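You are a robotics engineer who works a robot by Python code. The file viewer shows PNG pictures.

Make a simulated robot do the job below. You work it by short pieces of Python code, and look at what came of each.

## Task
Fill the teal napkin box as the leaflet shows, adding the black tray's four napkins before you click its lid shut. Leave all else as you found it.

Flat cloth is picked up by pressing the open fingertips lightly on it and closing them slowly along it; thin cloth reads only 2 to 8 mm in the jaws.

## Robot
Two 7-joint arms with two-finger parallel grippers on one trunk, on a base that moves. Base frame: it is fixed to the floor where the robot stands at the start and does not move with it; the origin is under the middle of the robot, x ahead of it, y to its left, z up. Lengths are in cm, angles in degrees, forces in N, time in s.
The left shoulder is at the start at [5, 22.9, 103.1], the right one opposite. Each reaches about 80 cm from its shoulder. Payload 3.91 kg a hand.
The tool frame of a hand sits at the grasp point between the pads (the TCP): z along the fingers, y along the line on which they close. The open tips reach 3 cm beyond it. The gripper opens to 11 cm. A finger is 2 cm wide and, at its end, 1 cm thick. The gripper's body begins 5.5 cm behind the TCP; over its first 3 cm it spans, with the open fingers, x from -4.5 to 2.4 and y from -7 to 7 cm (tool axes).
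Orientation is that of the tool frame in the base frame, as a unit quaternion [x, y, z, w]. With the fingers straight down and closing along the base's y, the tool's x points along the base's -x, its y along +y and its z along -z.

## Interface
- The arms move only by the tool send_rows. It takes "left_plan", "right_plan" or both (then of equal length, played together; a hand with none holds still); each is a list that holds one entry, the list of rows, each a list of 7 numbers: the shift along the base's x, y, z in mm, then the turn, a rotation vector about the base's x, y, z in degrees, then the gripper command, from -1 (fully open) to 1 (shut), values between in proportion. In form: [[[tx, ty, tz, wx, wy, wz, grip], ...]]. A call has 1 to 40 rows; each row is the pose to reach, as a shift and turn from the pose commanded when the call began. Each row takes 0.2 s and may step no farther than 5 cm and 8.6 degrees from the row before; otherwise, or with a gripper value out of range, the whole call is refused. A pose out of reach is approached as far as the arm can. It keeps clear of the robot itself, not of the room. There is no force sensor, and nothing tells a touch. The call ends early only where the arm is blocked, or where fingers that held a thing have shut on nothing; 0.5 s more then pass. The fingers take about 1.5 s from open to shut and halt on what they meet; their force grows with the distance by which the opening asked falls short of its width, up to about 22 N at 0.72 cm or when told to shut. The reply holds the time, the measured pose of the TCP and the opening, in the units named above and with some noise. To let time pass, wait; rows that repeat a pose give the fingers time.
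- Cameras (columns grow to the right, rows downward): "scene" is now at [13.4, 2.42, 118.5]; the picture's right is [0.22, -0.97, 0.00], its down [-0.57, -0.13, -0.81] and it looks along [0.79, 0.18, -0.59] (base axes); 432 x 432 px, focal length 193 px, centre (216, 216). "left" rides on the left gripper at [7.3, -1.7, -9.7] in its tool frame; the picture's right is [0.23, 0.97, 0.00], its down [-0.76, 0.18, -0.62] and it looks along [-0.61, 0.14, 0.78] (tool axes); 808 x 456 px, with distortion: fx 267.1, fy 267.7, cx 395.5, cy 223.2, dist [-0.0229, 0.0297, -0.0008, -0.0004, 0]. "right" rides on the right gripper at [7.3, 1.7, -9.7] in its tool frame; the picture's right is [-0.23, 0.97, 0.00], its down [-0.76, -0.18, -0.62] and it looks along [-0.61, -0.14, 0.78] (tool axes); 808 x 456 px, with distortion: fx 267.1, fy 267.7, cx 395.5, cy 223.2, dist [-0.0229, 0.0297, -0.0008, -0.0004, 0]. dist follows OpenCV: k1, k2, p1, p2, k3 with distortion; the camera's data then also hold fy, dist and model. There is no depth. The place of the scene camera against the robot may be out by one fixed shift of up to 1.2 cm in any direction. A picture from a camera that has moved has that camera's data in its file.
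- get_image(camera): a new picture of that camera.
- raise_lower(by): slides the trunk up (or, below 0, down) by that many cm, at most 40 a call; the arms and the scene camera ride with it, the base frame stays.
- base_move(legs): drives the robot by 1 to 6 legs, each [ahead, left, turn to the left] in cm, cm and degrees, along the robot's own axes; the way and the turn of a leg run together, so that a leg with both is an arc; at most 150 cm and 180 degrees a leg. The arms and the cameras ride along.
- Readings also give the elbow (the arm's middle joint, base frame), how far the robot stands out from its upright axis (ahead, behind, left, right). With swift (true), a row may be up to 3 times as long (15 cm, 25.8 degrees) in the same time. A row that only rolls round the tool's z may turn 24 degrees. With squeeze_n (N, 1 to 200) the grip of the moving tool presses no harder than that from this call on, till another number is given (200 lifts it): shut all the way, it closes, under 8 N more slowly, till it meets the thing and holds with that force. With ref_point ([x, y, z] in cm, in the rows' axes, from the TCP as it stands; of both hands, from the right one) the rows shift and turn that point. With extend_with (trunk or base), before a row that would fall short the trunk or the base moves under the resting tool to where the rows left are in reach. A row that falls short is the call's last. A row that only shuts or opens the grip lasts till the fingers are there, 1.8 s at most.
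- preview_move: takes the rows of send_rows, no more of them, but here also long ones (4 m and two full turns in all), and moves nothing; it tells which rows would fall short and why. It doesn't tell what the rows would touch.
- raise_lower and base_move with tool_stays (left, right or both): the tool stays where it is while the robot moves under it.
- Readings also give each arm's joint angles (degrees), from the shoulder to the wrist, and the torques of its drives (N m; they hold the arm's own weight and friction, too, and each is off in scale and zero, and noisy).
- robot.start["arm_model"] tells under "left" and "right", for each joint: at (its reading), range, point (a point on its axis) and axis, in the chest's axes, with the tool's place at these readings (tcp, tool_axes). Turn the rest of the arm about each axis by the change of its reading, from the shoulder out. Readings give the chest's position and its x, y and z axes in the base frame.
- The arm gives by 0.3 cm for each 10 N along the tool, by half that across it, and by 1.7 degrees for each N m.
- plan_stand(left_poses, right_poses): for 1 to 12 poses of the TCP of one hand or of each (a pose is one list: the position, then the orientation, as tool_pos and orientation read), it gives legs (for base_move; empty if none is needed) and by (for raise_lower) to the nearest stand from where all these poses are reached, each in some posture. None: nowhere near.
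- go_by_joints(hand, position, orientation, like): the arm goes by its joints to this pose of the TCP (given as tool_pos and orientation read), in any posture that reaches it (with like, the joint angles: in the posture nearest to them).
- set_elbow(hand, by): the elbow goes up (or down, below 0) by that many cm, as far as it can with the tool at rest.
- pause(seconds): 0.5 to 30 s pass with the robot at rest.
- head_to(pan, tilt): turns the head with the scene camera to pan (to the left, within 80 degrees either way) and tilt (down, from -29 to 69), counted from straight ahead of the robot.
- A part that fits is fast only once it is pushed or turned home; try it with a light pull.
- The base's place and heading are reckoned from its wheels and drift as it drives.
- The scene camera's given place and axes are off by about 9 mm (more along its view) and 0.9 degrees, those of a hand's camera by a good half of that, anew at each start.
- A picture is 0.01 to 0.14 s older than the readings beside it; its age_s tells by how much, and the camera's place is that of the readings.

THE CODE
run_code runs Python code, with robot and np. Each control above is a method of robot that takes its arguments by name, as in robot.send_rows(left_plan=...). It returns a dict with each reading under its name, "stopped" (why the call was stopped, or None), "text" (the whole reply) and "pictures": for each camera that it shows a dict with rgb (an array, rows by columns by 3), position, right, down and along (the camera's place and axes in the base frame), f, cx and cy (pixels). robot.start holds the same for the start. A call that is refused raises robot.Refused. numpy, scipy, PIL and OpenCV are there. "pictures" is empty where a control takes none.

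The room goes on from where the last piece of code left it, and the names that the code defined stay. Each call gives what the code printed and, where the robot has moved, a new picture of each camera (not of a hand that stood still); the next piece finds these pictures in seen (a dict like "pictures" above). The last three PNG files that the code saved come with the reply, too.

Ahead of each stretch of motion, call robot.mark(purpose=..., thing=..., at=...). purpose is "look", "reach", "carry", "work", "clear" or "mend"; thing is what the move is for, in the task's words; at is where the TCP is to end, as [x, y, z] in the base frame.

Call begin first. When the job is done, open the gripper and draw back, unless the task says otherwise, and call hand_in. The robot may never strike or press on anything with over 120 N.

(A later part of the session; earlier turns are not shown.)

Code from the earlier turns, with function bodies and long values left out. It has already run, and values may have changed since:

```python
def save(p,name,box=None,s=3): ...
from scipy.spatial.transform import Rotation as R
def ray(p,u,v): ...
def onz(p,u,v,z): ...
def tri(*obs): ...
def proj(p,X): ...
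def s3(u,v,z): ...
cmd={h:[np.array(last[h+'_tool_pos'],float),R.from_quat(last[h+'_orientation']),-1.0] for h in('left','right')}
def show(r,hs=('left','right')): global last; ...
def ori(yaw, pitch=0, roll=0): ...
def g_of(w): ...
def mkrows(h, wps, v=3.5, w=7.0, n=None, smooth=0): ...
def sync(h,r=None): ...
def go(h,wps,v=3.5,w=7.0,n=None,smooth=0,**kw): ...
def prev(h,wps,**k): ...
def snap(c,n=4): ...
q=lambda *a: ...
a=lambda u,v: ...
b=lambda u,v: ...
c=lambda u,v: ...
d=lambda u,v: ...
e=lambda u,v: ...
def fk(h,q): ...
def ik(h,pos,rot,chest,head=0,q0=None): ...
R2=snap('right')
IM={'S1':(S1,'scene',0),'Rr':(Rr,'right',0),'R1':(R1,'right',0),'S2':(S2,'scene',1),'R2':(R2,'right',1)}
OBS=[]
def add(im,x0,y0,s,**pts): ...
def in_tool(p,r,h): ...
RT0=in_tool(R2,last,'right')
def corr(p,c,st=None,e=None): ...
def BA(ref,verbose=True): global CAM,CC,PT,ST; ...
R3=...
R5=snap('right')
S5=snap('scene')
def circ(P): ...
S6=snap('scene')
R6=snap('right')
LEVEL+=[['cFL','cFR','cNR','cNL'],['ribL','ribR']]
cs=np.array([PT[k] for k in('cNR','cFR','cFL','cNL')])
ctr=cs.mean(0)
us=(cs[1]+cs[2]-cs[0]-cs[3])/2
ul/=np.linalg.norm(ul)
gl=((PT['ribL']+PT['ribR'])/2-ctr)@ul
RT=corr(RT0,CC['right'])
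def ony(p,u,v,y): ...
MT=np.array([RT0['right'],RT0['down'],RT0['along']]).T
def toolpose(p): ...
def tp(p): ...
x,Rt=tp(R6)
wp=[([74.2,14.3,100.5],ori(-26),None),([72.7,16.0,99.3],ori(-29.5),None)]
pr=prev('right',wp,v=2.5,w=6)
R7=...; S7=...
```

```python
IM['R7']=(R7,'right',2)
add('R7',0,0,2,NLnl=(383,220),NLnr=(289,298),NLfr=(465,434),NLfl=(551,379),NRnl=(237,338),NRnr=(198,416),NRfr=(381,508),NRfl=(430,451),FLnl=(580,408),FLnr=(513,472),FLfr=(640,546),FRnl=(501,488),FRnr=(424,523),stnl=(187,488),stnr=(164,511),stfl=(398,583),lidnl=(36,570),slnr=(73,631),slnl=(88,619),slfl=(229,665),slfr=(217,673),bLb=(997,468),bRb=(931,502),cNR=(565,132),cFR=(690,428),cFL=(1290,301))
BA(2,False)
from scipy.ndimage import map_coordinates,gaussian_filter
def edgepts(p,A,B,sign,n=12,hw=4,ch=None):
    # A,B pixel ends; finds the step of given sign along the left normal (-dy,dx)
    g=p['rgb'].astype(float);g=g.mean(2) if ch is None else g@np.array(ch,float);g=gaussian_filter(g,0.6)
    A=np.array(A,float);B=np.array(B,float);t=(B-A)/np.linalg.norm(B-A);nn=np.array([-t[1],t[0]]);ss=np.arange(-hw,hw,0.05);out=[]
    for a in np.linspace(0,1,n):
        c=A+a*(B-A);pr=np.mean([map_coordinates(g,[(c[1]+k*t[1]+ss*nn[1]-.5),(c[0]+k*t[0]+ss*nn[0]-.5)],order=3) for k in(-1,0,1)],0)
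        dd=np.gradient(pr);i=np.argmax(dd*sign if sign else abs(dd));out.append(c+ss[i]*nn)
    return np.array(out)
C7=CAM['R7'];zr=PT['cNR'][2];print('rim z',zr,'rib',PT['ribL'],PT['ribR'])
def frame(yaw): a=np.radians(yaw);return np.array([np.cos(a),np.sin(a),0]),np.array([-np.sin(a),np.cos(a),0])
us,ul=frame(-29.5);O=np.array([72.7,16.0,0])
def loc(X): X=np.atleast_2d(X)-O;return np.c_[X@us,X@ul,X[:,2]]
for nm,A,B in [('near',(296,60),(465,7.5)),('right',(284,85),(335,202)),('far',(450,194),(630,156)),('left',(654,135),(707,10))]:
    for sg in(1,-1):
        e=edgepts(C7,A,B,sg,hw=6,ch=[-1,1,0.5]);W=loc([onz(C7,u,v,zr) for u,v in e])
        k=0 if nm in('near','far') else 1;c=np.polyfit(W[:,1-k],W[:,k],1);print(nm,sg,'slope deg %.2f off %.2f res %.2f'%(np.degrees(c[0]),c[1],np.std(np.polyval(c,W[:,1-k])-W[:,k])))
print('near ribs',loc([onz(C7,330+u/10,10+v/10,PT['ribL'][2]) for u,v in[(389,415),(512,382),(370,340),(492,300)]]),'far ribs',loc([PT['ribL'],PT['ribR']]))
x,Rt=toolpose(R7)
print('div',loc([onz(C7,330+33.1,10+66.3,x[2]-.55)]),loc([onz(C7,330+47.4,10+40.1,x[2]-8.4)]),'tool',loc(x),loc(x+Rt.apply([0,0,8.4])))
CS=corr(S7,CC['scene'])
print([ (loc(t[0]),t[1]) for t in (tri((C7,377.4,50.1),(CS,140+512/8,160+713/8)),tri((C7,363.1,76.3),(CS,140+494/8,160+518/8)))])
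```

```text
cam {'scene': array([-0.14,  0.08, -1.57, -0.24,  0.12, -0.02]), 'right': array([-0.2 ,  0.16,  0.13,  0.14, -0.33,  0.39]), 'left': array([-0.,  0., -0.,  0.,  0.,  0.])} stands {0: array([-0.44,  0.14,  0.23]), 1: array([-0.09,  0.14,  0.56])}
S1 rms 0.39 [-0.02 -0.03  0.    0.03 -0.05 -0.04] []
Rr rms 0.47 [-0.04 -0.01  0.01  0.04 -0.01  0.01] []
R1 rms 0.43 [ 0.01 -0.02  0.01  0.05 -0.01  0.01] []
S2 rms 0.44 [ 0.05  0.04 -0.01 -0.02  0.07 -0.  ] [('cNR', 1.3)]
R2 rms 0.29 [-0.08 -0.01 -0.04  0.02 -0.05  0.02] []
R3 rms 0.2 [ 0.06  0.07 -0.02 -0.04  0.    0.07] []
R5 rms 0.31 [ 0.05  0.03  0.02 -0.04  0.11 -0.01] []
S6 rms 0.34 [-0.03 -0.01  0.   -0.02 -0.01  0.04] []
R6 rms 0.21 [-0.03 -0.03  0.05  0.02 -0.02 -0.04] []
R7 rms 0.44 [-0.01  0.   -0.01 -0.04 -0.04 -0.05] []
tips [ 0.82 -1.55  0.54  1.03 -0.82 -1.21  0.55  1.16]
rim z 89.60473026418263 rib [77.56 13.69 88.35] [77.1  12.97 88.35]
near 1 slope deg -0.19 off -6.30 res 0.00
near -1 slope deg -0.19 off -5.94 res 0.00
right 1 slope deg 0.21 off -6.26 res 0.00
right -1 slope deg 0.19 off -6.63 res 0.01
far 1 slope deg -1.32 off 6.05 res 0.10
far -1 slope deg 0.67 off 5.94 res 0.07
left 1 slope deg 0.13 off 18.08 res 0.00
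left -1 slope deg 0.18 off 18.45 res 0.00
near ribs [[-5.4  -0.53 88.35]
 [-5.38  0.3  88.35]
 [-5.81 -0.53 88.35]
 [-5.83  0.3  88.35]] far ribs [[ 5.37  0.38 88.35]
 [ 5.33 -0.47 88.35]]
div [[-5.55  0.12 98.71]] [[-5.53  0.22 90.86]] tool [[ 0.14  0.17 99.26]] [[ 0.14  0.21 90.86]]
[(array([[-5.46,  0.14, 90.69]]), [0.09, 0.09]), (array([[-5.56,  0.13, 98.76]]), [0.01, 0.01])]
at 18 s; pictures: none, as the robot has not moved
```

```python
for sg,ch in((1,[0,1,1]),(-1,[-1,1,0])):
    e=edgepts(C7,(480,187),(630,156),sg,hw=4,ch=ch);print(sg,loc([onz(C7,u,v,zr) for u,v in e])[:,0])
p0=cmd['right'][0]-0.19*us-0.26*ul
Rc=(ori(-29.3)*Rt.inv())*cmd['right'][1]
robot.mark(purpose='carry',thing='divider',at=[72.65,15.9,89])
r=go('right',[(p0+[0,0,-0.5],Rc,None),(p0+[0,0,-1.2],Rc,None)],n=3)
R8=snap('right');x,Rt=tp(R8);save(R8,'b.png',(330,10,450,110),10);print(loc(x),loc(x+Rt.apply([0,0,8.4])))
```

```text
1 [6.12 6.11 5.75 5.76 5.75 5.74 5.74 5.73 5.74 5.75 5.72 5.74]
-1 [6.11 6.1  6.12 6.1  6.12 6.09 6.11 6.1  6.1  6.09 6.1  6.09]
t 19.3 stopped None
right [72.43, 15.84, 98.16] y [0.486, 0.874, -0.005] z [0.0, -0.006, -1.0] w 0.32 q [109.2, 53.7, -100.7, 118.7, -77.8, 89.2, -57.6] tq [7.05, -1.83, 4.34, -1.3, -0.06, -0.23, -0.08] elb [72.07, -14.1, 117.4]
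tool [72.47 15.94 98.26] yaw -29.16 z [0.0009, -0.0047, -1.0] cmd [72.41 15.87 98.1 ]
[[-0.17 -0.16 98.26]] [[-0.14 -0.2  89.86]]
at 19 s; pictures: scene, right, b.png
```

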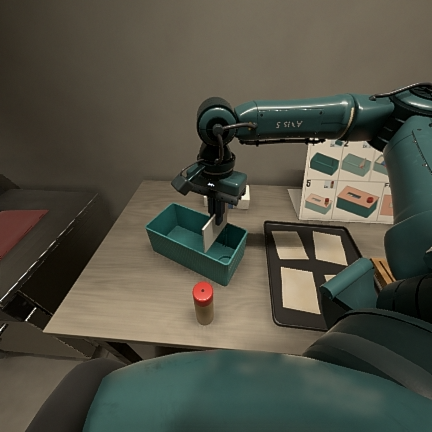

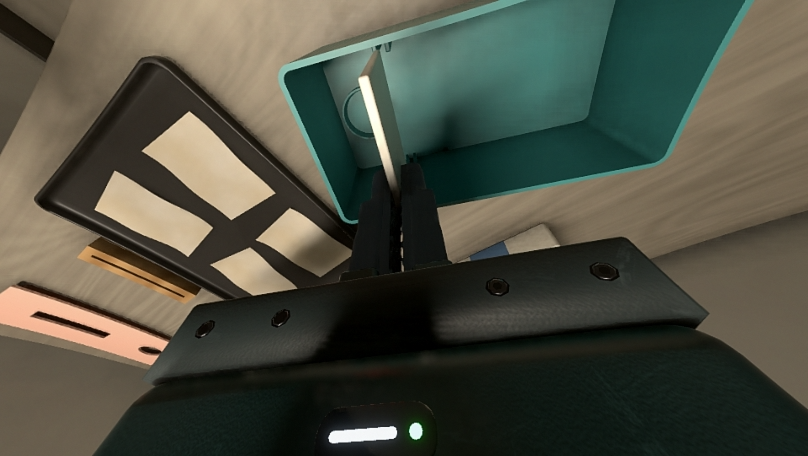

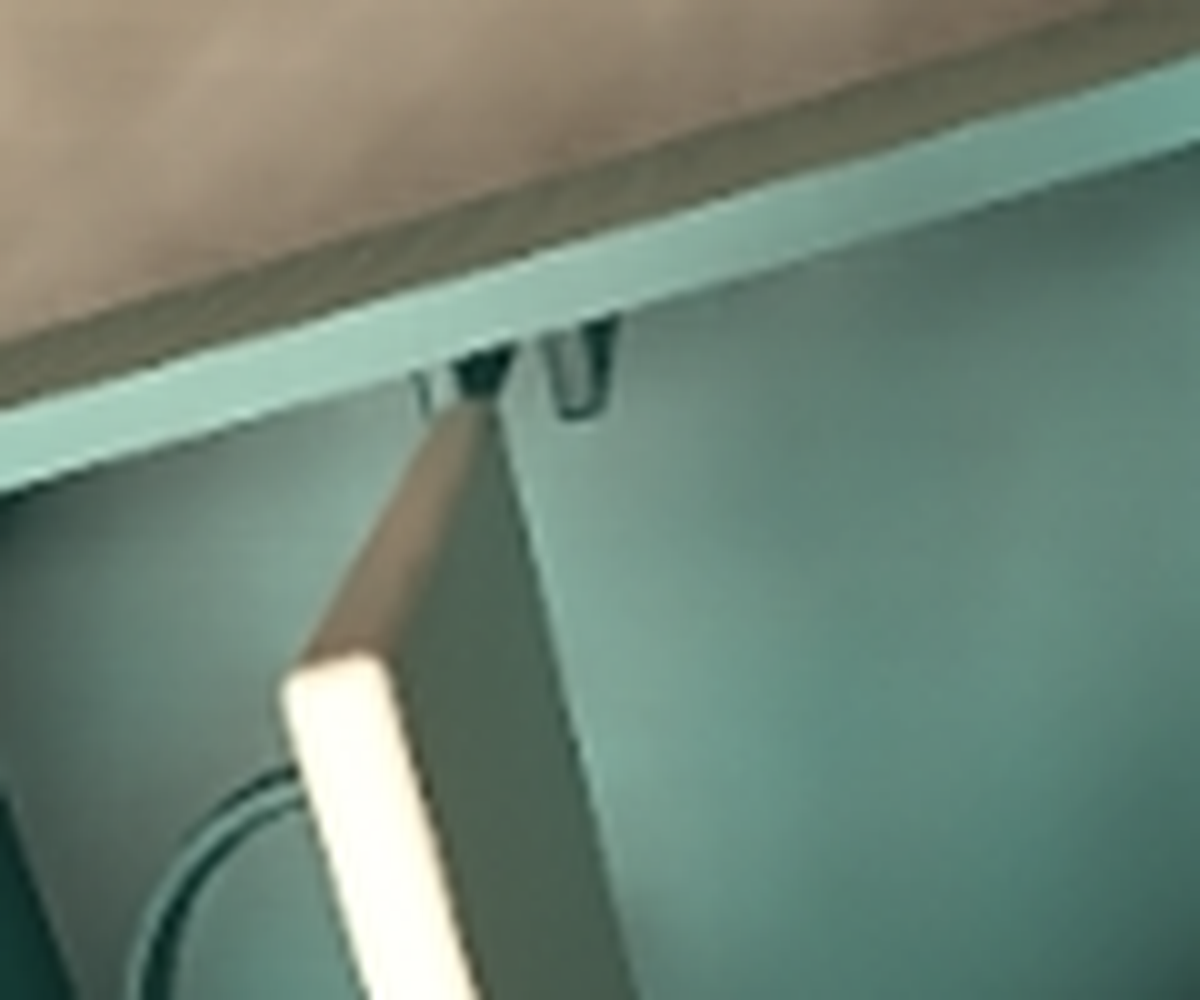

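```python
C8=corr(R8,CC['right'])
print('near ribs',loc([onz(C8,330+u/10,10+v/10,88.3) for u,v in[(582,414),(562,335),(437,372)]]))
print('div',loc([onz(C8,330+33.1,10+66.3,x[2]-.55)]),loc([onz(C8,330+47.4,10+40.1,x[2]-8.4)]))
for nm,A,B in [('near',(296,65),(465,14)),('right',(286,90),(337,207)),('far',(480,194),(640,163))]:
    for sg in(1,-1):
        e=edgepts(C8,A,B,sg,hw=5,ch=[-1,1,0.5]);W=loc([onz(C8,u,v,zr) for u,v in e])
        k=0 if nm in('near','far') else 1;c=np.polyfit(W[:,1-k],W[:,k],1);print(nm,sg,'slope deg %.2f off %.2f res %.2f'%(np.degrees(c[0]),c[1],np.std(np.polyval(c,W[:,1-k])-W[:,k])))
S8=snap('scene');save(S8,'c.png',(185,195,260,290),12)
```

```text
near ribs [[-5.47  0.3  88.3 ]
 [-5.89  0.28 88.3 ]
 [-5.88 -0.52 88.3 ]]
div [[-5.85 -0.25 97.71]] [[-5.82 -0.21 89.86]]
near 1 slope deg -0.23 off -6.38 res 0.00
near -1 slope deg -0.36 off -6.02 res 0.00
right 1 slope deg 0.31 off -6.30 res 0.00
right -1 slope deg 0.29 off -6.66 res 0.00
far 1 slope deg -0.14 off 5.79 res 0.01
far -1 slope deg -0.22 off 6.05 res 0.01
at 19 s; pictures: c.png
```

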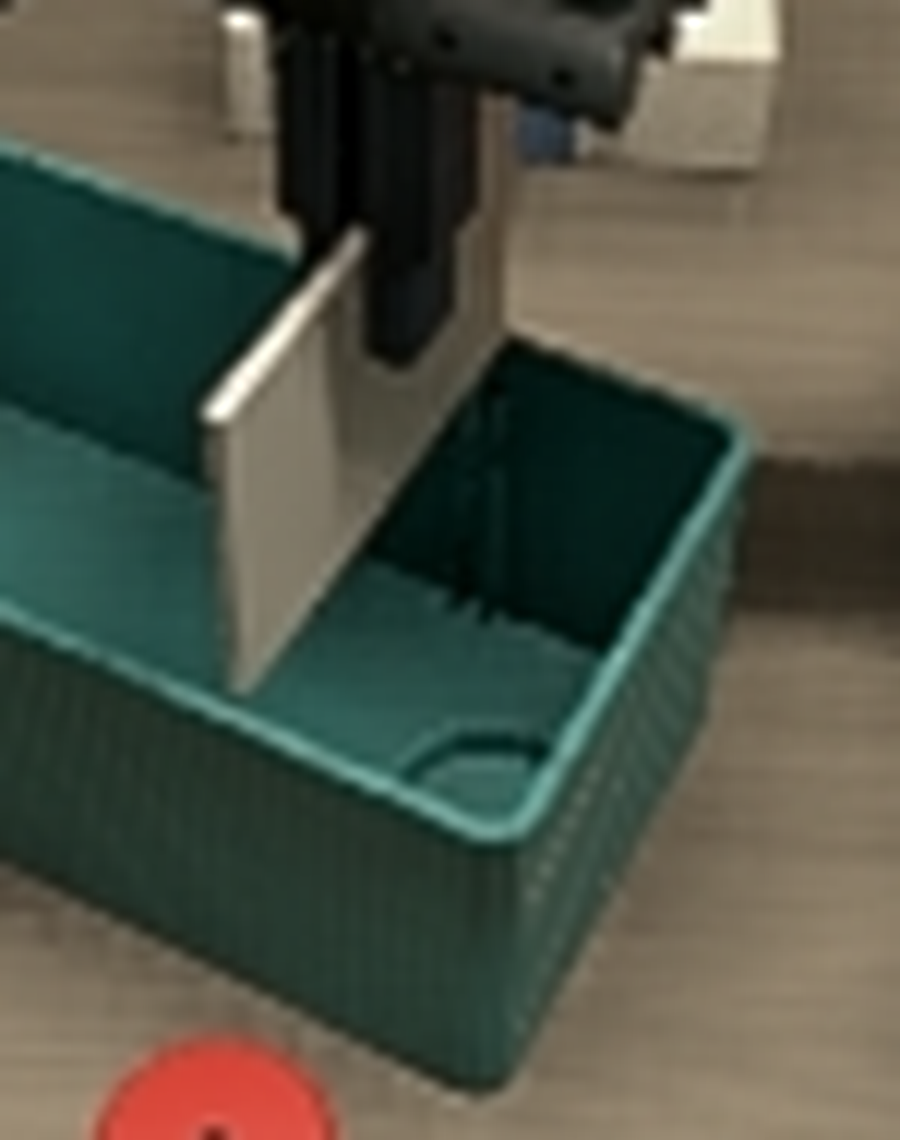

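```python
p0=cmd['right'][0]-0.03*us+0.08*ul
r=go('right',[(p0+[0,0,-0.4],None,None),(p0+[0,0,-2.2],None,None)],v=0.5)
R9=snap('right');x,Rt=tp(R9);save(R9,'b.png',(330,10,450,110),10);print(loc(x),loc(x+Rt.apply([0,0,8.4])))
S9=snap('scene');save(S9,'c.png',(185,195,260,290),12)
```

```text
t 20.8 stopped None
right [72.52, 16.06, 95.93] y [0.486, 0.874, -0.005] z [0.0, -0.006, -1.0] w 0.32 q [106.7, 53.6, -101.9, 119.2, -80.6, 87.0, -57.1] tq [7.15, -1.63, 4.31, -1.4, 0.07, -0.19, -0.05] elb [72.51, -13.81, 116.25]
tool [72.51 16.07 95.97] yaw -29.16 z [0.0001, -0.0065, -1.0] cmd [72.42 15.95 95.9 ]
[[-0.2  -0.03 95.97]] [[-0.17 -0.08 87.57]]
at 21 s; pictures: scene, right, b.png, c.png
```

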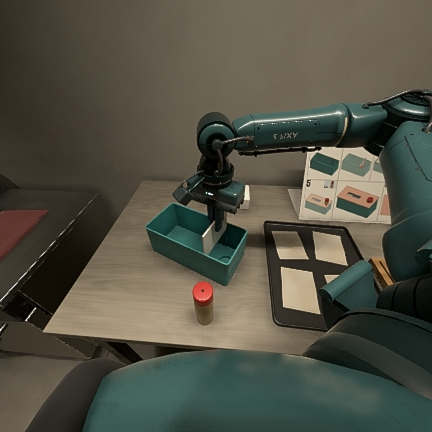

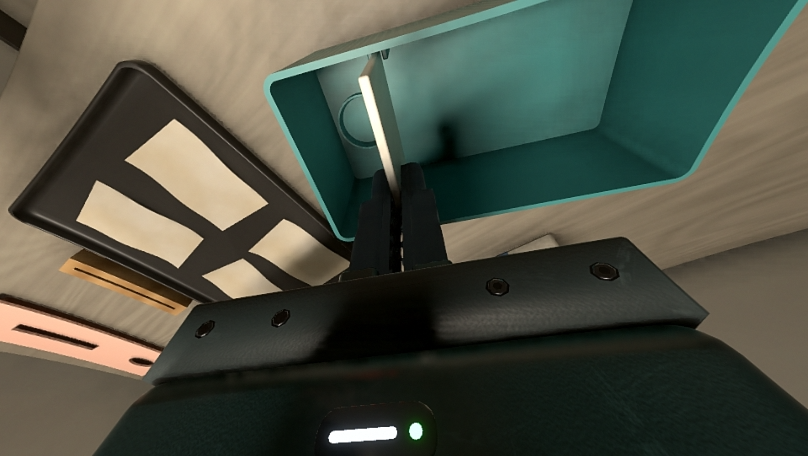

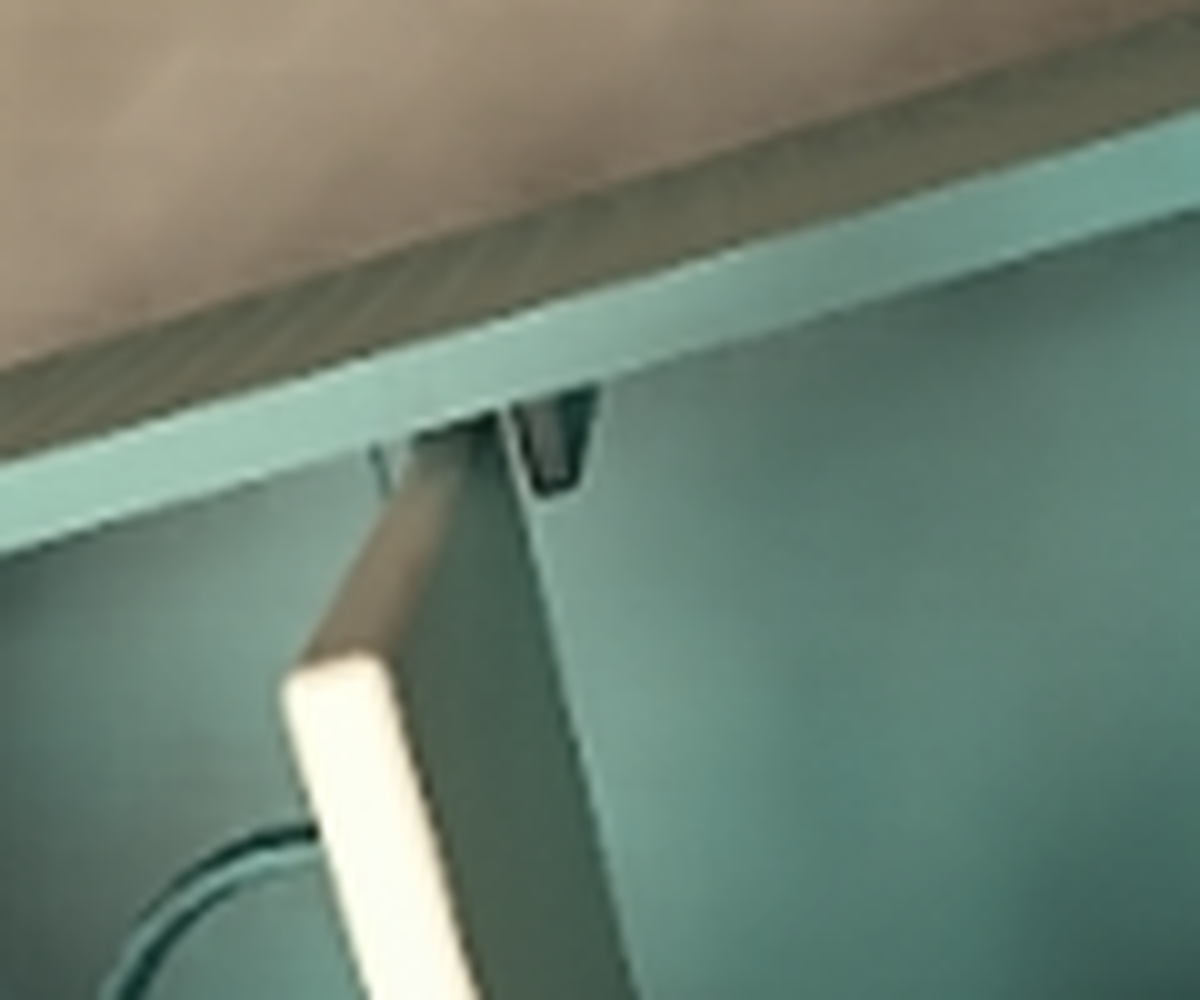

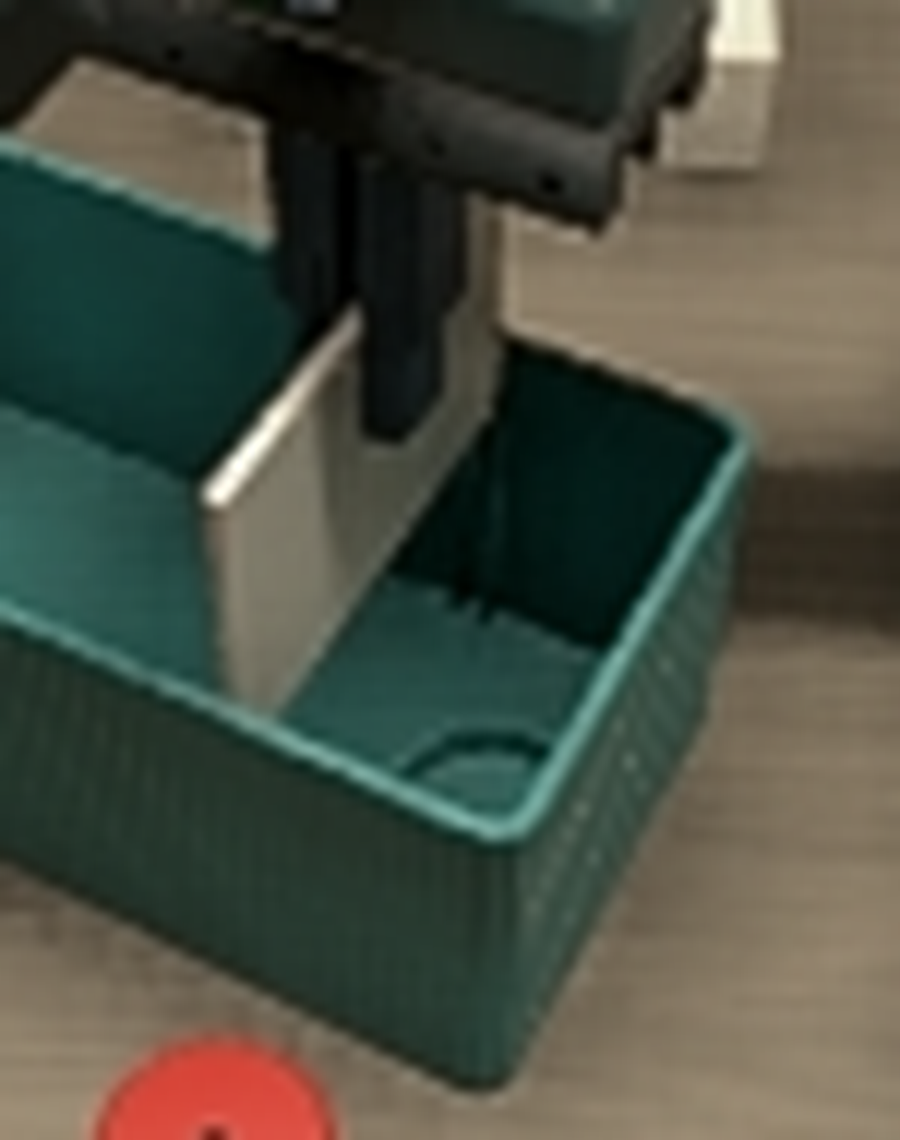

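```python
def force(r,r0,h='right'):
    qv=np.array(r[h+'_joint angles']);J=[]
    for i in range(7):
        dq=qv.copy();dq[i]+=0.01;J.append((fk(h,dq)[0]-fk(h,qv)[0])/100/np.radians(0.01))
    dt=np.array(r[h+'_joint torques'])-r0[h+'_joint torques']
    F=np.linalg.lstsq(np.array(J),dt,rcond=None)[0];F=R.from_euler('z',r['robot x, y, heading'][2],degrees=True).apply(F);print('force by hand',F);return F
r0=r;p0=cmd['right'][0]+0.03*us-0.04*ul
robot.mark(purpose='work',thing='divider',at=[72.5,15.9,88.8])
r=go('right',[([p0[0],p0[1],88.65],None,None)],v=0.9);force(r,r0)
R10=snap('right');x,Rt=tp(R10);save(R10,'a.png',s=2);print(loc(x))
```

```text
t 23.3 stopped None
right [72.61, 16.08, 88.66] y [0.486, 0.874, -0.005] z [0.0, -0.006, -1.0] w 0.32 q [100.0, 52.8, -108.1, 119.3, -89.6, 78.6, -55.8] tq [7.46, -1.61, 4.21, 0.1, -0.01, -0.14, -0.04] elb [73.02, -13.52, 113.83]
force by hand [-3.05 -1.78  2.63]
tool [72.49 16.06 88.65] yaw -29.16 z [0.0008, -0.0069, -1.0] cmd [72.43 15.9  88.65]
[[-0.21 -0.05 88.65]]
at 23 s; pictures: scene, right, a.png
```

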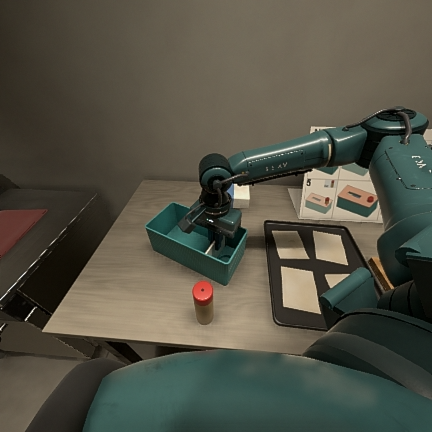

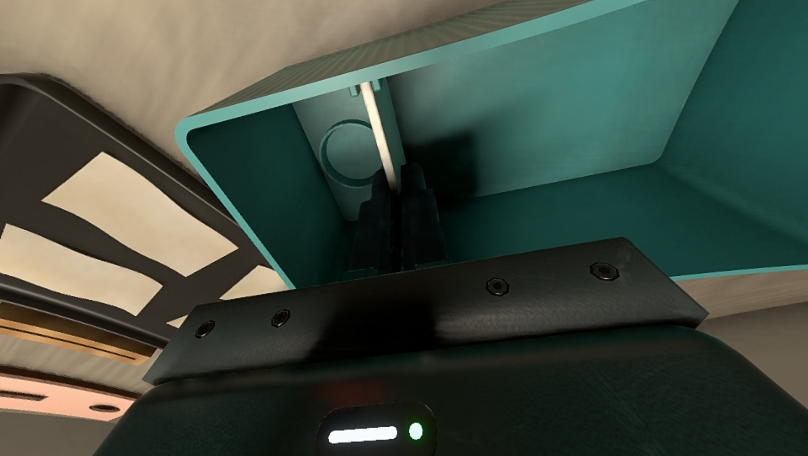

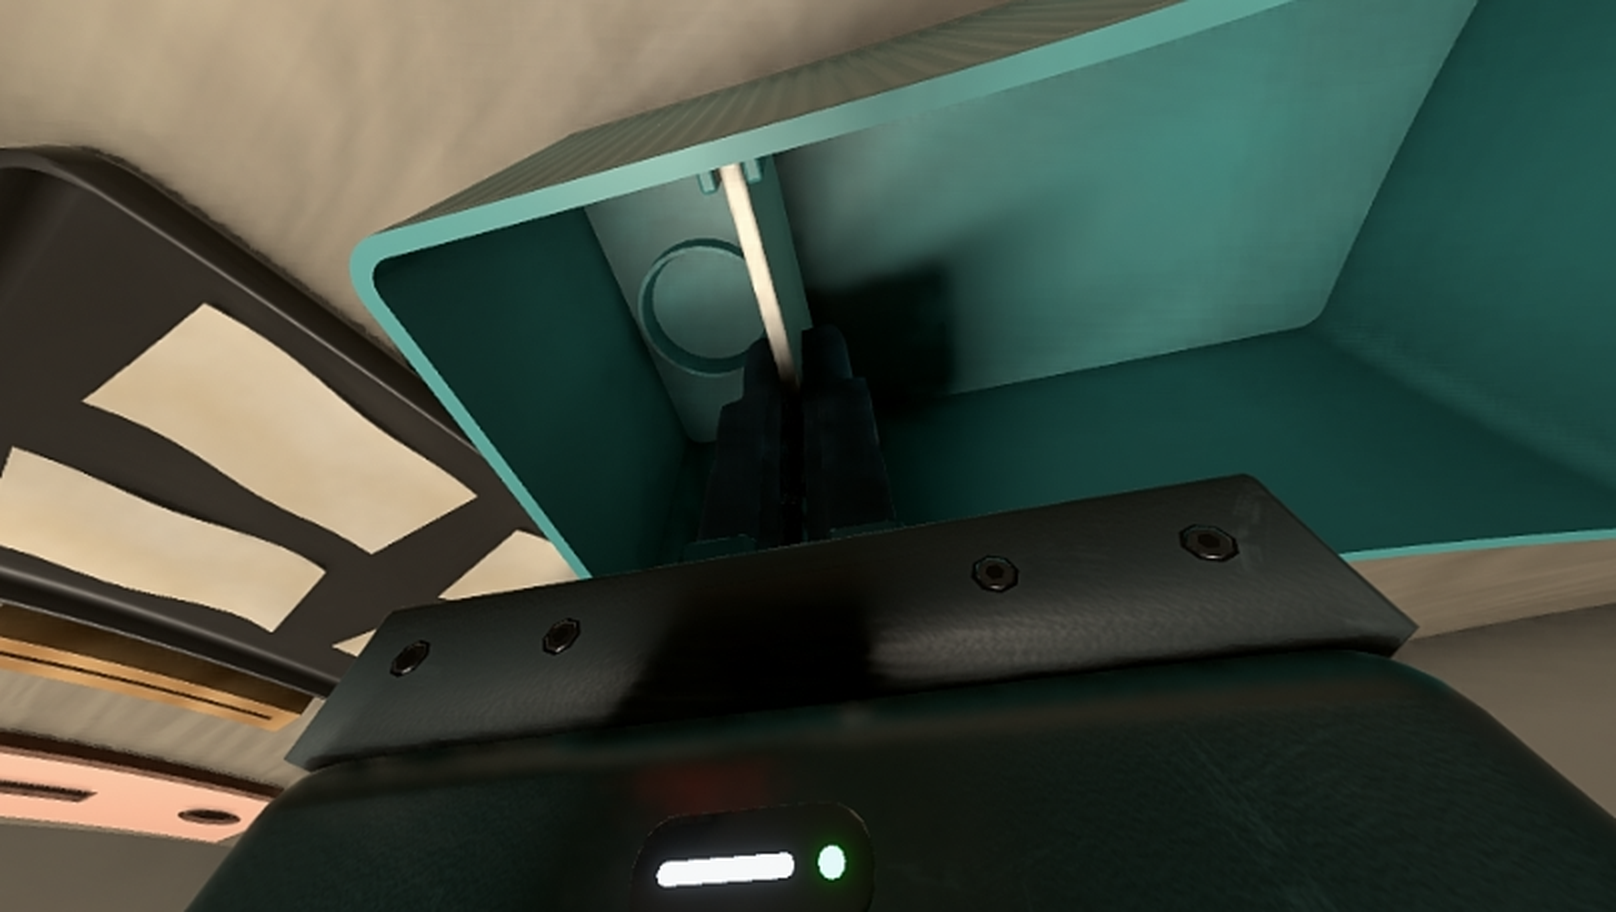

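```python
r0=r;p0=cmd['right'][0]
r=go('right',[([p0[0],p0[1],88.05],None,None)],n=3);force(r,r0)
R11=snap('right');x,Rt=tp(R11);save(R10,'a.png',(300,50,450,200),7);save(R11,'b.png',(300,50,450,200),7);print(loc(x))
```

```text
t 24.1 stopped None
right [72.68, 15.97, 88.58] y [0.484, 0.875, -0.004] z [-0.003, -0.003, -1.0] w 0.32 q [99.7, 53.0, -108.1, 119.1, -89.7, 78.3, -56.4] tq [5.32, -2.05, 2.59, -0.38, -0.17, -0.51, -0.09] elb [73.23, -13.4, 113.79]
force by hand [ 1.23  2.28 -7.77]
tool [72.48 16.06 88.54] yaw -29.00 z [-0.0027, -0.0037, -1.0] cmd [72.43 15.9  88.05]
[[-0.22 -0.05 88.54]]
at 24 s; pictures: scene, a.png, b.png
```

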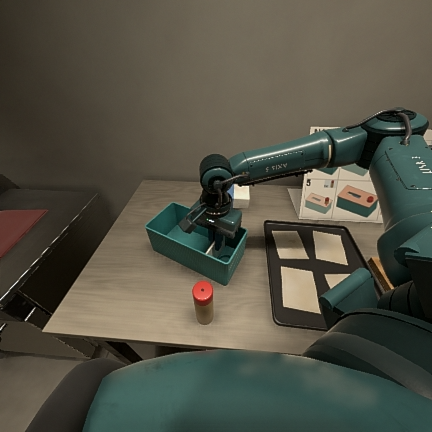

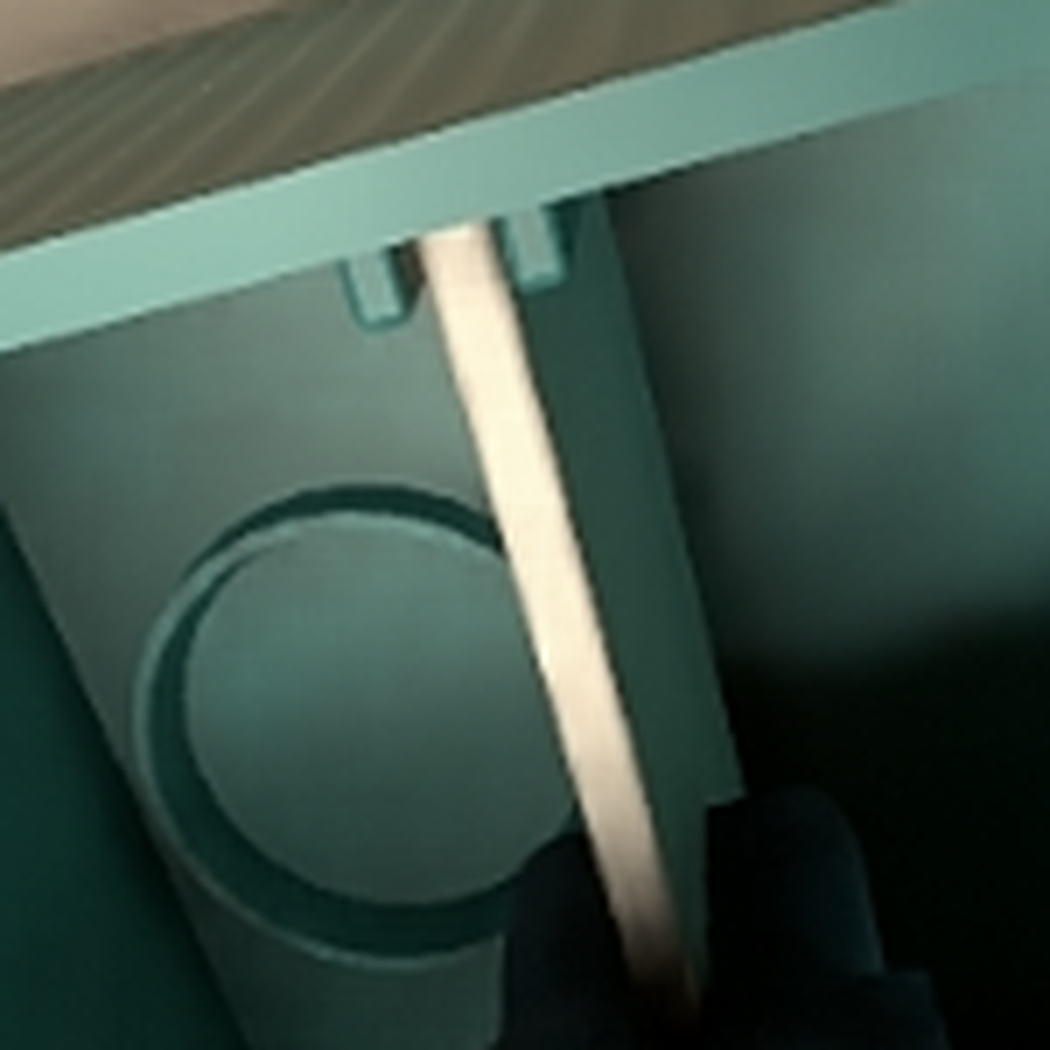

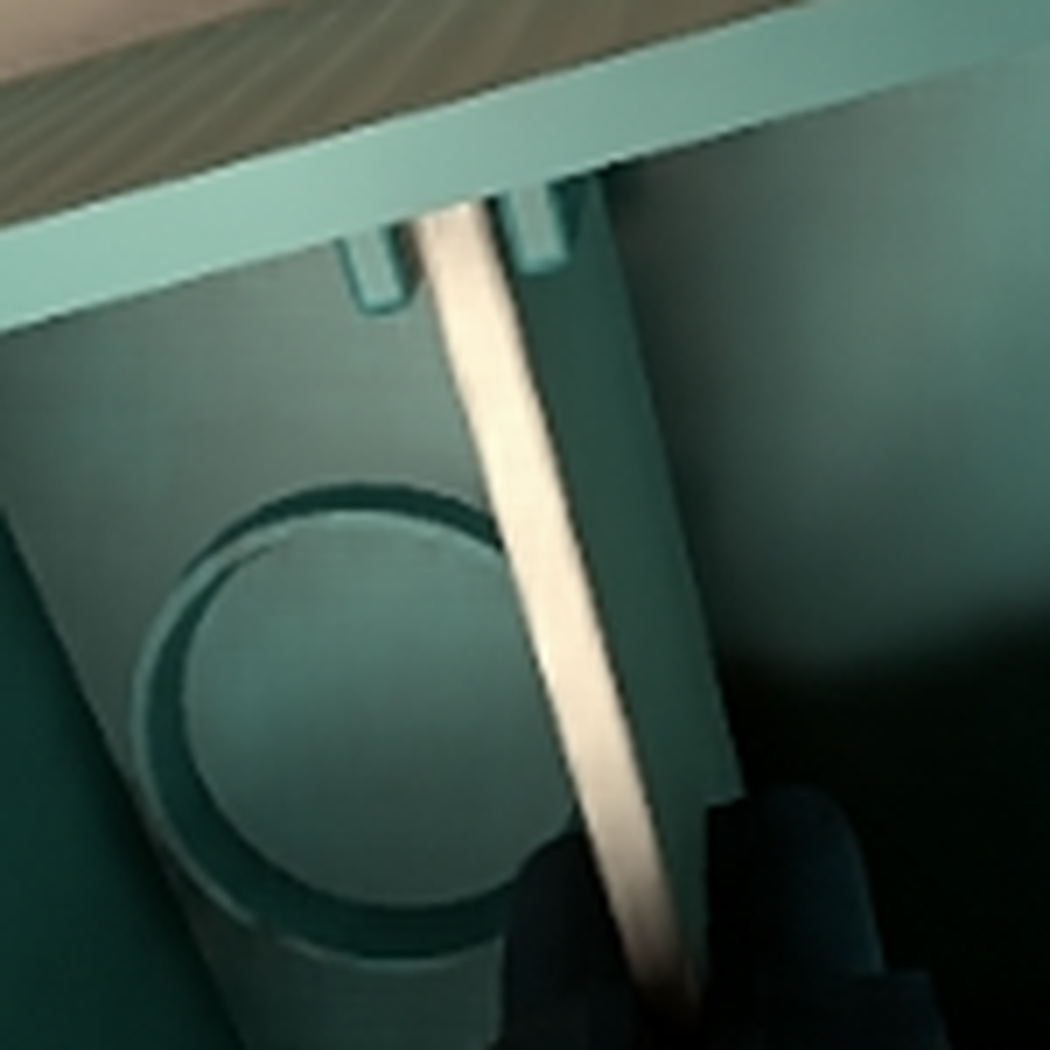

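```python
r=go('right',[([p0[0],p0[1],87.55],None,None)],n=2);force(r,r0)
R12=snap('right');x,Rt=tp(R12);save(R12,'a.png',(300,50,450,200),7)
r=go('right',[([p0[0],p0[1],89.25],None,None)],n=4);force(r,r0)
R13=snap('right');x,Rt=tp(R13);save(R13,'b.png',(300,50,450,200),7)
```

```text
t 24.7 stopped None
right [72.69, 16.01, 88.57] y [0.484, 0.875, -0.004] z [-0.001, -0.004, -1.0] w 0.37 q [99.5, 52.9, -108.0, 118.9, -89.8, 78.3, -56.4] tq [2.79, -1.36, -0.08, 0.0, -0.5, -0.74, -0.07] elb [72.97, -13.4, 113.64]
force by hand [  1.3    0.67 -15.16]
tool [72.49 16.1  88.53] yaw -29.01 z [-0.001, -0.0039, -1.0] cmd [72.43 15.9  87.55]
t 25.8 stopped None
right [72.53, 16.01, 89.25] y [0.488, 0.873, -0.005] z [0.0, -0.006, -1.0] w 0.31 q [100.5, 53.3, -107.2, 119.5, -88.8, 79.6, -56.2] tq [7.6, -1.34, 4.46, -0.28, 0.01, -0.02, -0.01] elb [73.03, -13.74, 114.19]
force by hand [ 0.81 -0.36  0.45]
tool [72.55 15.88 89.35] yaw -29.12 z [-0.0004, -0.0064, -1.0] cmd [72.43 15.9  89.25]
at 26 s; pictures: scene, right, a.png, b.png
```

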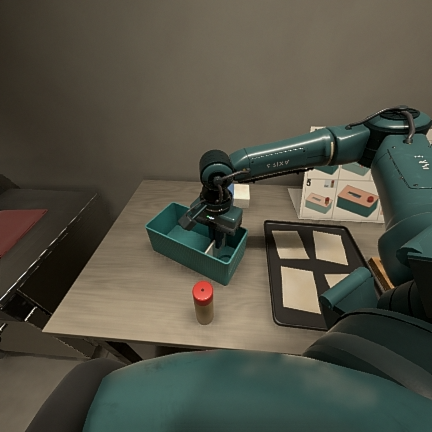

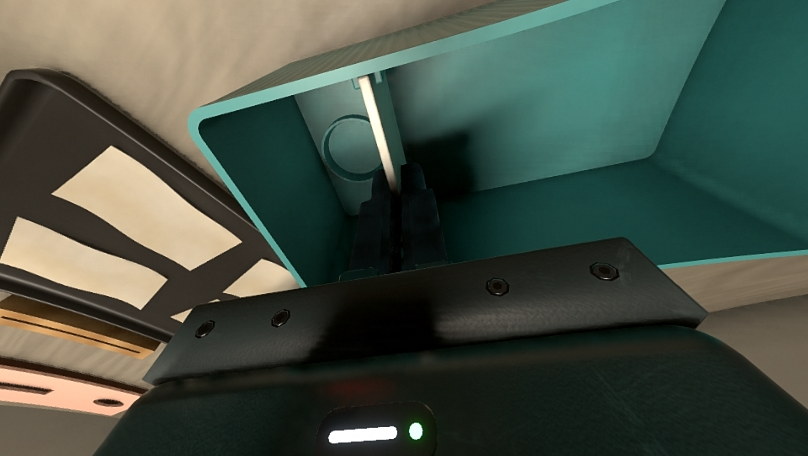

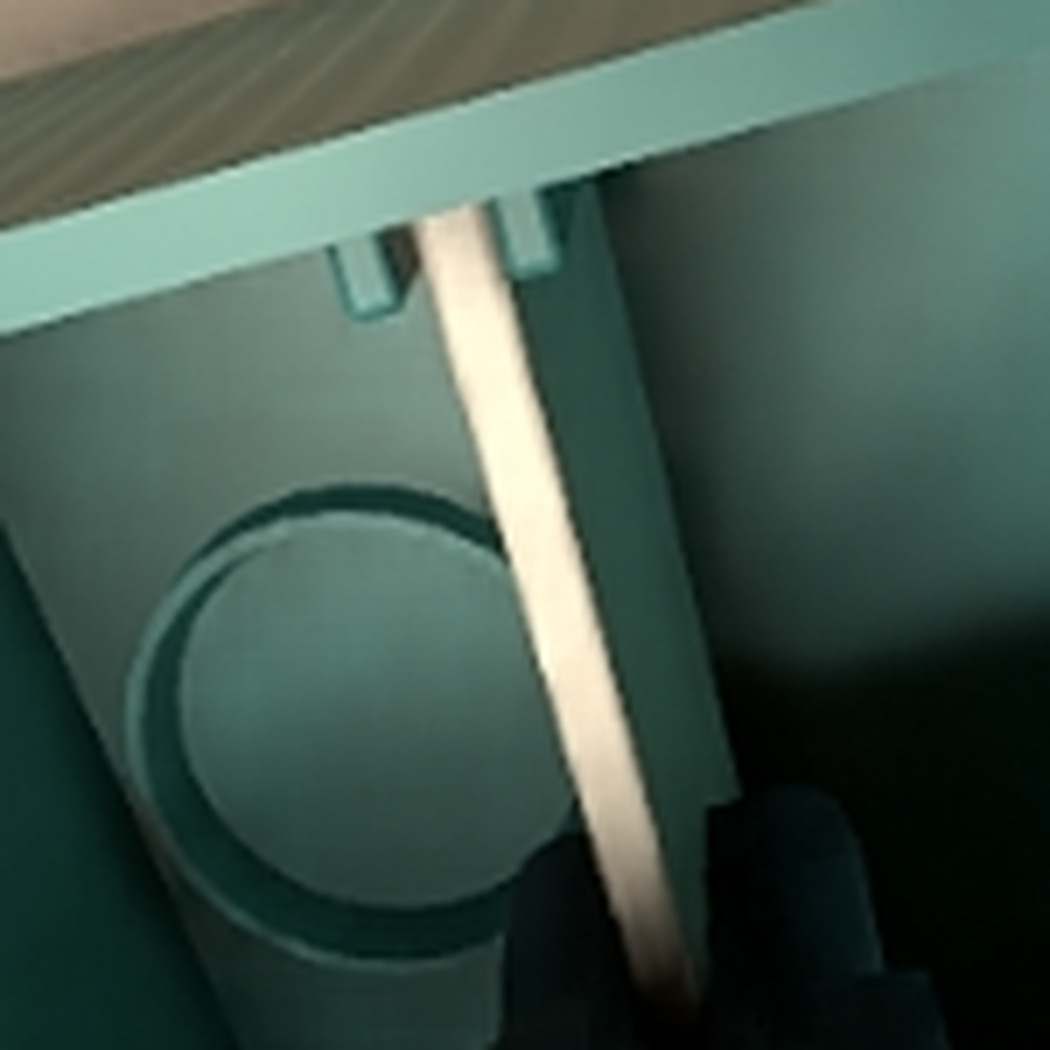

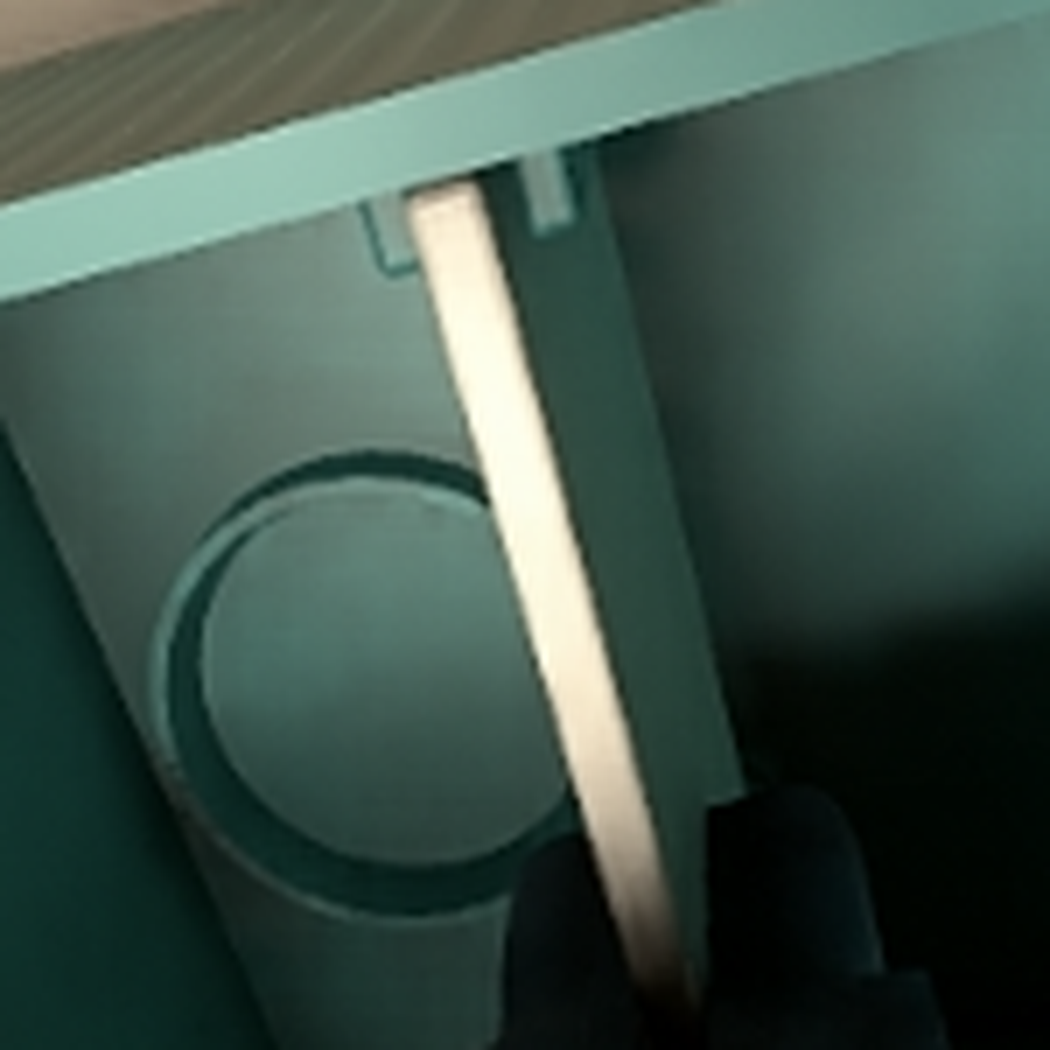

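```python
save(S6,'a.png',(248,155,298,215),16)
save(R7,'b.png',(300,20,420,180),7)
for nm,Sx,Rx in(('6',S6,R6),('7',S7,R7),('8',S8,R8),('9',S9,R9),('5',S5,R5)):
    x,Rt=toolpose(Rx);C=corr(Sx,CC['scene']);W=lambda P:x+Rt.apply(P)
    out=[]
    for (xa,xb,z) in((5,2.5,0.5),(4,-4,8.4) if nm!='9' else (1,-4,8.4)):
        A,B=proj(C,W([[xa,-.0,z],[xb,-.0,z]]))
        for sg in (1,-1):
            e=edgepts(C,A,B,sg,hw=2.5,ch=[1,0,0]);zs=[]
            for u,v in e:
                o,d=ray(C,u,v);o=Rt.inv().apply(o-x);d=Rt.inv().apply(d);yy=np.sign(o[1])*0.17;zs.append((o+d*(yy-o[1])/d[1])[2])
            out.append((round(np.median(zs),2),round(np.std(zs),2)))
    print(nm,np.array(out).tolist())
print({k:PT[k] for k in('divn','stnl','bLb','bRb','NRnr','NRnl','lidnl')})
```

```text
6 [[0.44, 0.01], [-0.04, 0.01], [8.5, 0.73], [8.16, 0.5]]
7 [[-0.19, 0.03], [0.64, 0.01], [7.4, 0.37], [8.66, 0.03]]
8 [[-0.16, 0.02], [0.75, 0.02], [7.32, 0.41], [8.75, 0.04]]
9 [[-0.26, 0.02], [0.7, 0.01], [7.31, 1.09], [8.66, 0.05]]
5 [[0.65, 0.01], [0.16, 0.02], [8.55, 0.27], [9.16, 0.6]]
{'divn': array([ 58.59, -28.25,  88.1 ]), 'stnl': array([ 57.59, -25.91,  81.81]), 'bLb': array([95.66, 14.51, 80.17]), 'bRb': array([95.12,  9.27, 80.19]), 'NRnr': array([ 55.91, -20.89,  80.19]), 'NRnl': array([ 55.91, -12.65,  80.25]), 'lidnl': array([ 52.82, -44.35,  80.94])}
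at 26 s; pictures: a.png, b.png
```

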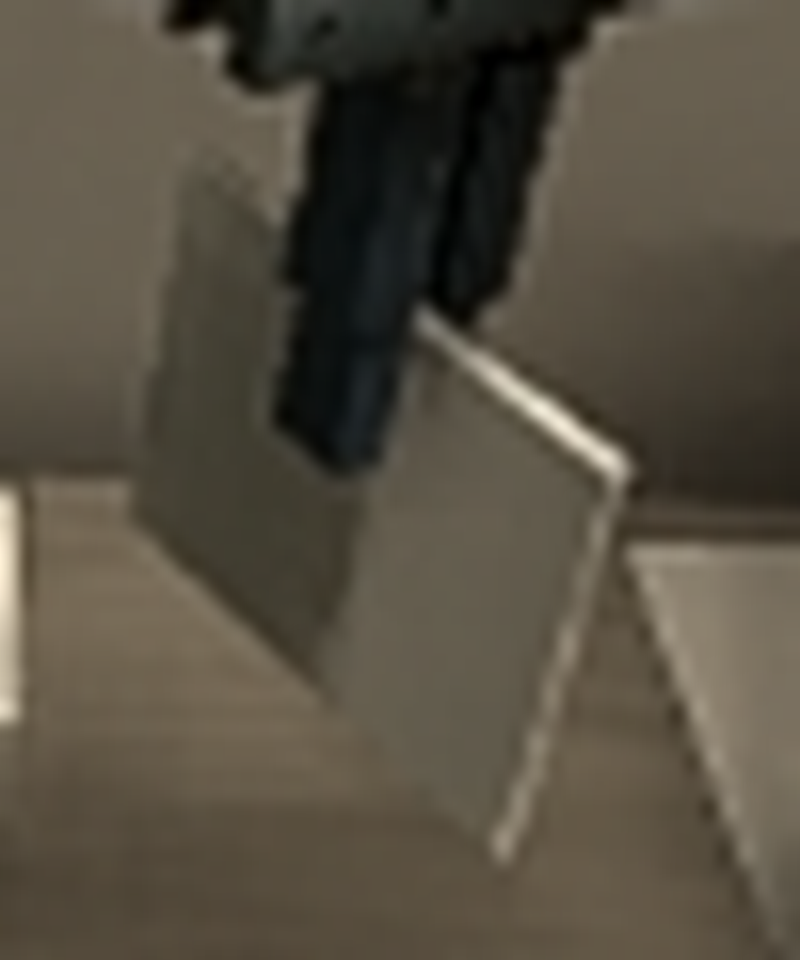

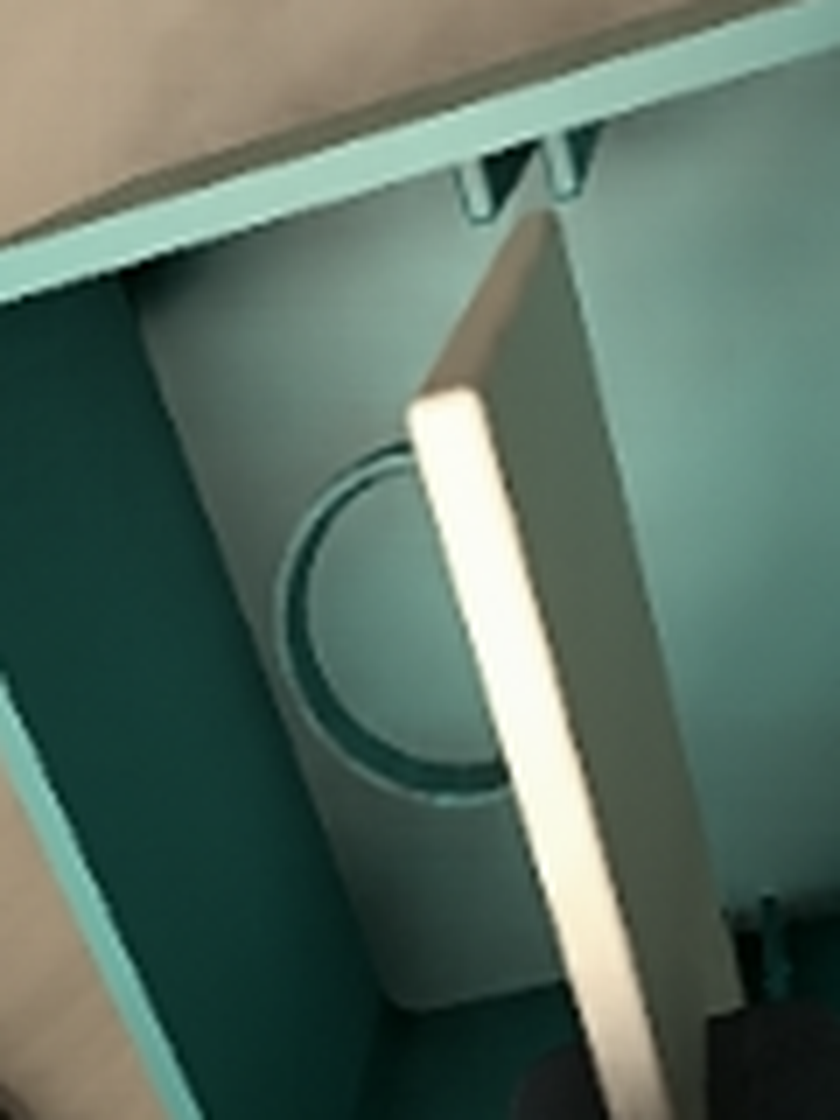

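```python
robot.mark(purpose='work',thing='divider',at=[72.5,15.9,88.5])
r=go('right',[([p0[0],p0[1],87.3],None,None)],n=5);force(r,r0)
R14=snap('right');x,Rt=tp(R14)
robot.mark(purpose='clear',thing='divider',at=[72.5,15.9,96])
r=go('right',[([p0[0],p0[1],88.4],None,None)],n=1)
r=go('right',[(None,None,g_of(3.0))])
R15=snap('right')
RT=corr(RT0,CC['right'])
def onx(p,u,v,x):
    o,d=ray(p,u,v);return o+d*(x-o[0])/d[0]
for u,v in[(455,496),(503,491),(519,520),(528,565),(546,567),(560,630),(577,690),(594,778),(606,790),(397,508),(372,520),(364,597),(332,610),(322,690),(297,810),(272,820)]:
    print(onx(RT,250+u/3,v/3,1.0),onx(RT,250+u/3,v/3,0.7))
save(R3,'a.png',(270,140,540,310),5)
save(R2,'b.png',(480,120,730,330),5)
```

```text
t 27.0 stopped None
right [72.6, 15.96, 88.59] y [0.486, 0.874, 0.001] z [0.004, -0.001, -1.0] w 0.36 q [99.1, 53.0, -107.5, 119.1, -90.4, 78.5, -56.1] tq [1.68, -2.8, -0.42, 0.67, -0.13, -1.52, 0.02] elb [73.19, -13.33, 113.45]
force by hand [ -0.82   4.69 -18.71]
tool [72.56 15.94 88.48] yaw -29.15 z [0.0041, -0.0008, -1.0] cmd [72.43 15.9  87.3 ]
t 27.7 stopped None
right [72.51, 15.9, 88.41] y [0.488, 0.873, -0.003] z [0.001, -0.004, -1.0] w 0.32 q [99.2, 53.1, -107.4, 119.5, -90.2, 78.9, -55.8] tq [6.95, -1.57, 3.92, 0.13, 0.13, -0.18, -0.01] elb [73.17, -13.42, 113.68]
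t 28.4 stopped None
right [72.51, 15.89, 88.42] y [0.488, 0.873, -0.003] z [0.001, -0.004, -1.0] w 3.03 q [99.2, 53.1, -107.4, 119.6, -90.3, 78.9, -55.8] tq [7.08, -1.33, 4.29, -0.17, 0.08, -0.06, -0.09] elb [73.2, -13.43, 113.47]
[1.   0.28 2.89] [0.7  0.22 3.51]
[1.   1.1  2.68] [0.7  1.09 3.29]
[1.   1.29 1.58] [0.7  1.28 2.13]
[1.   1.3  0.21] [0.7 1.3 0.7]
[1.   1.55 0.06] [0.7  1.55 0.54]
[ 1.    1.56 -1.47] [ 0.7   1.57 -1.06]
[ 1.    1.61 -2.66] [ 0.7   1.62 -2.32]
[ 1.    1.6  -4.05] [ 0.7   1.61 -3.77]
[ 1.    1.69 -4.23] [ 0.7   1.7  -3.96]
[ 1.   -0.75  2.92] [ 0.7  -0.86  3.54]
[ 1.   -1.19  2.68] [ 0.7  -1.32  3.29]
[ 1.   -1.15  0.26] [ 0.7  -1.28  0.75]
[ 1.   -1.63  0.09] [ 0.7  -1.78  0.57]
[ 1.   -1.57 -1.77] [ 0.7  -1.72 -1.38]
[ 1.   -1.62 -3.8 ] [ 0.7  -1.77 -3.51]
[ 1.   -1.89 -3.89] [ 0.7  -2.06 -3.6 ]
at 28 s; pictures: scene, right, a.png, b.png
```

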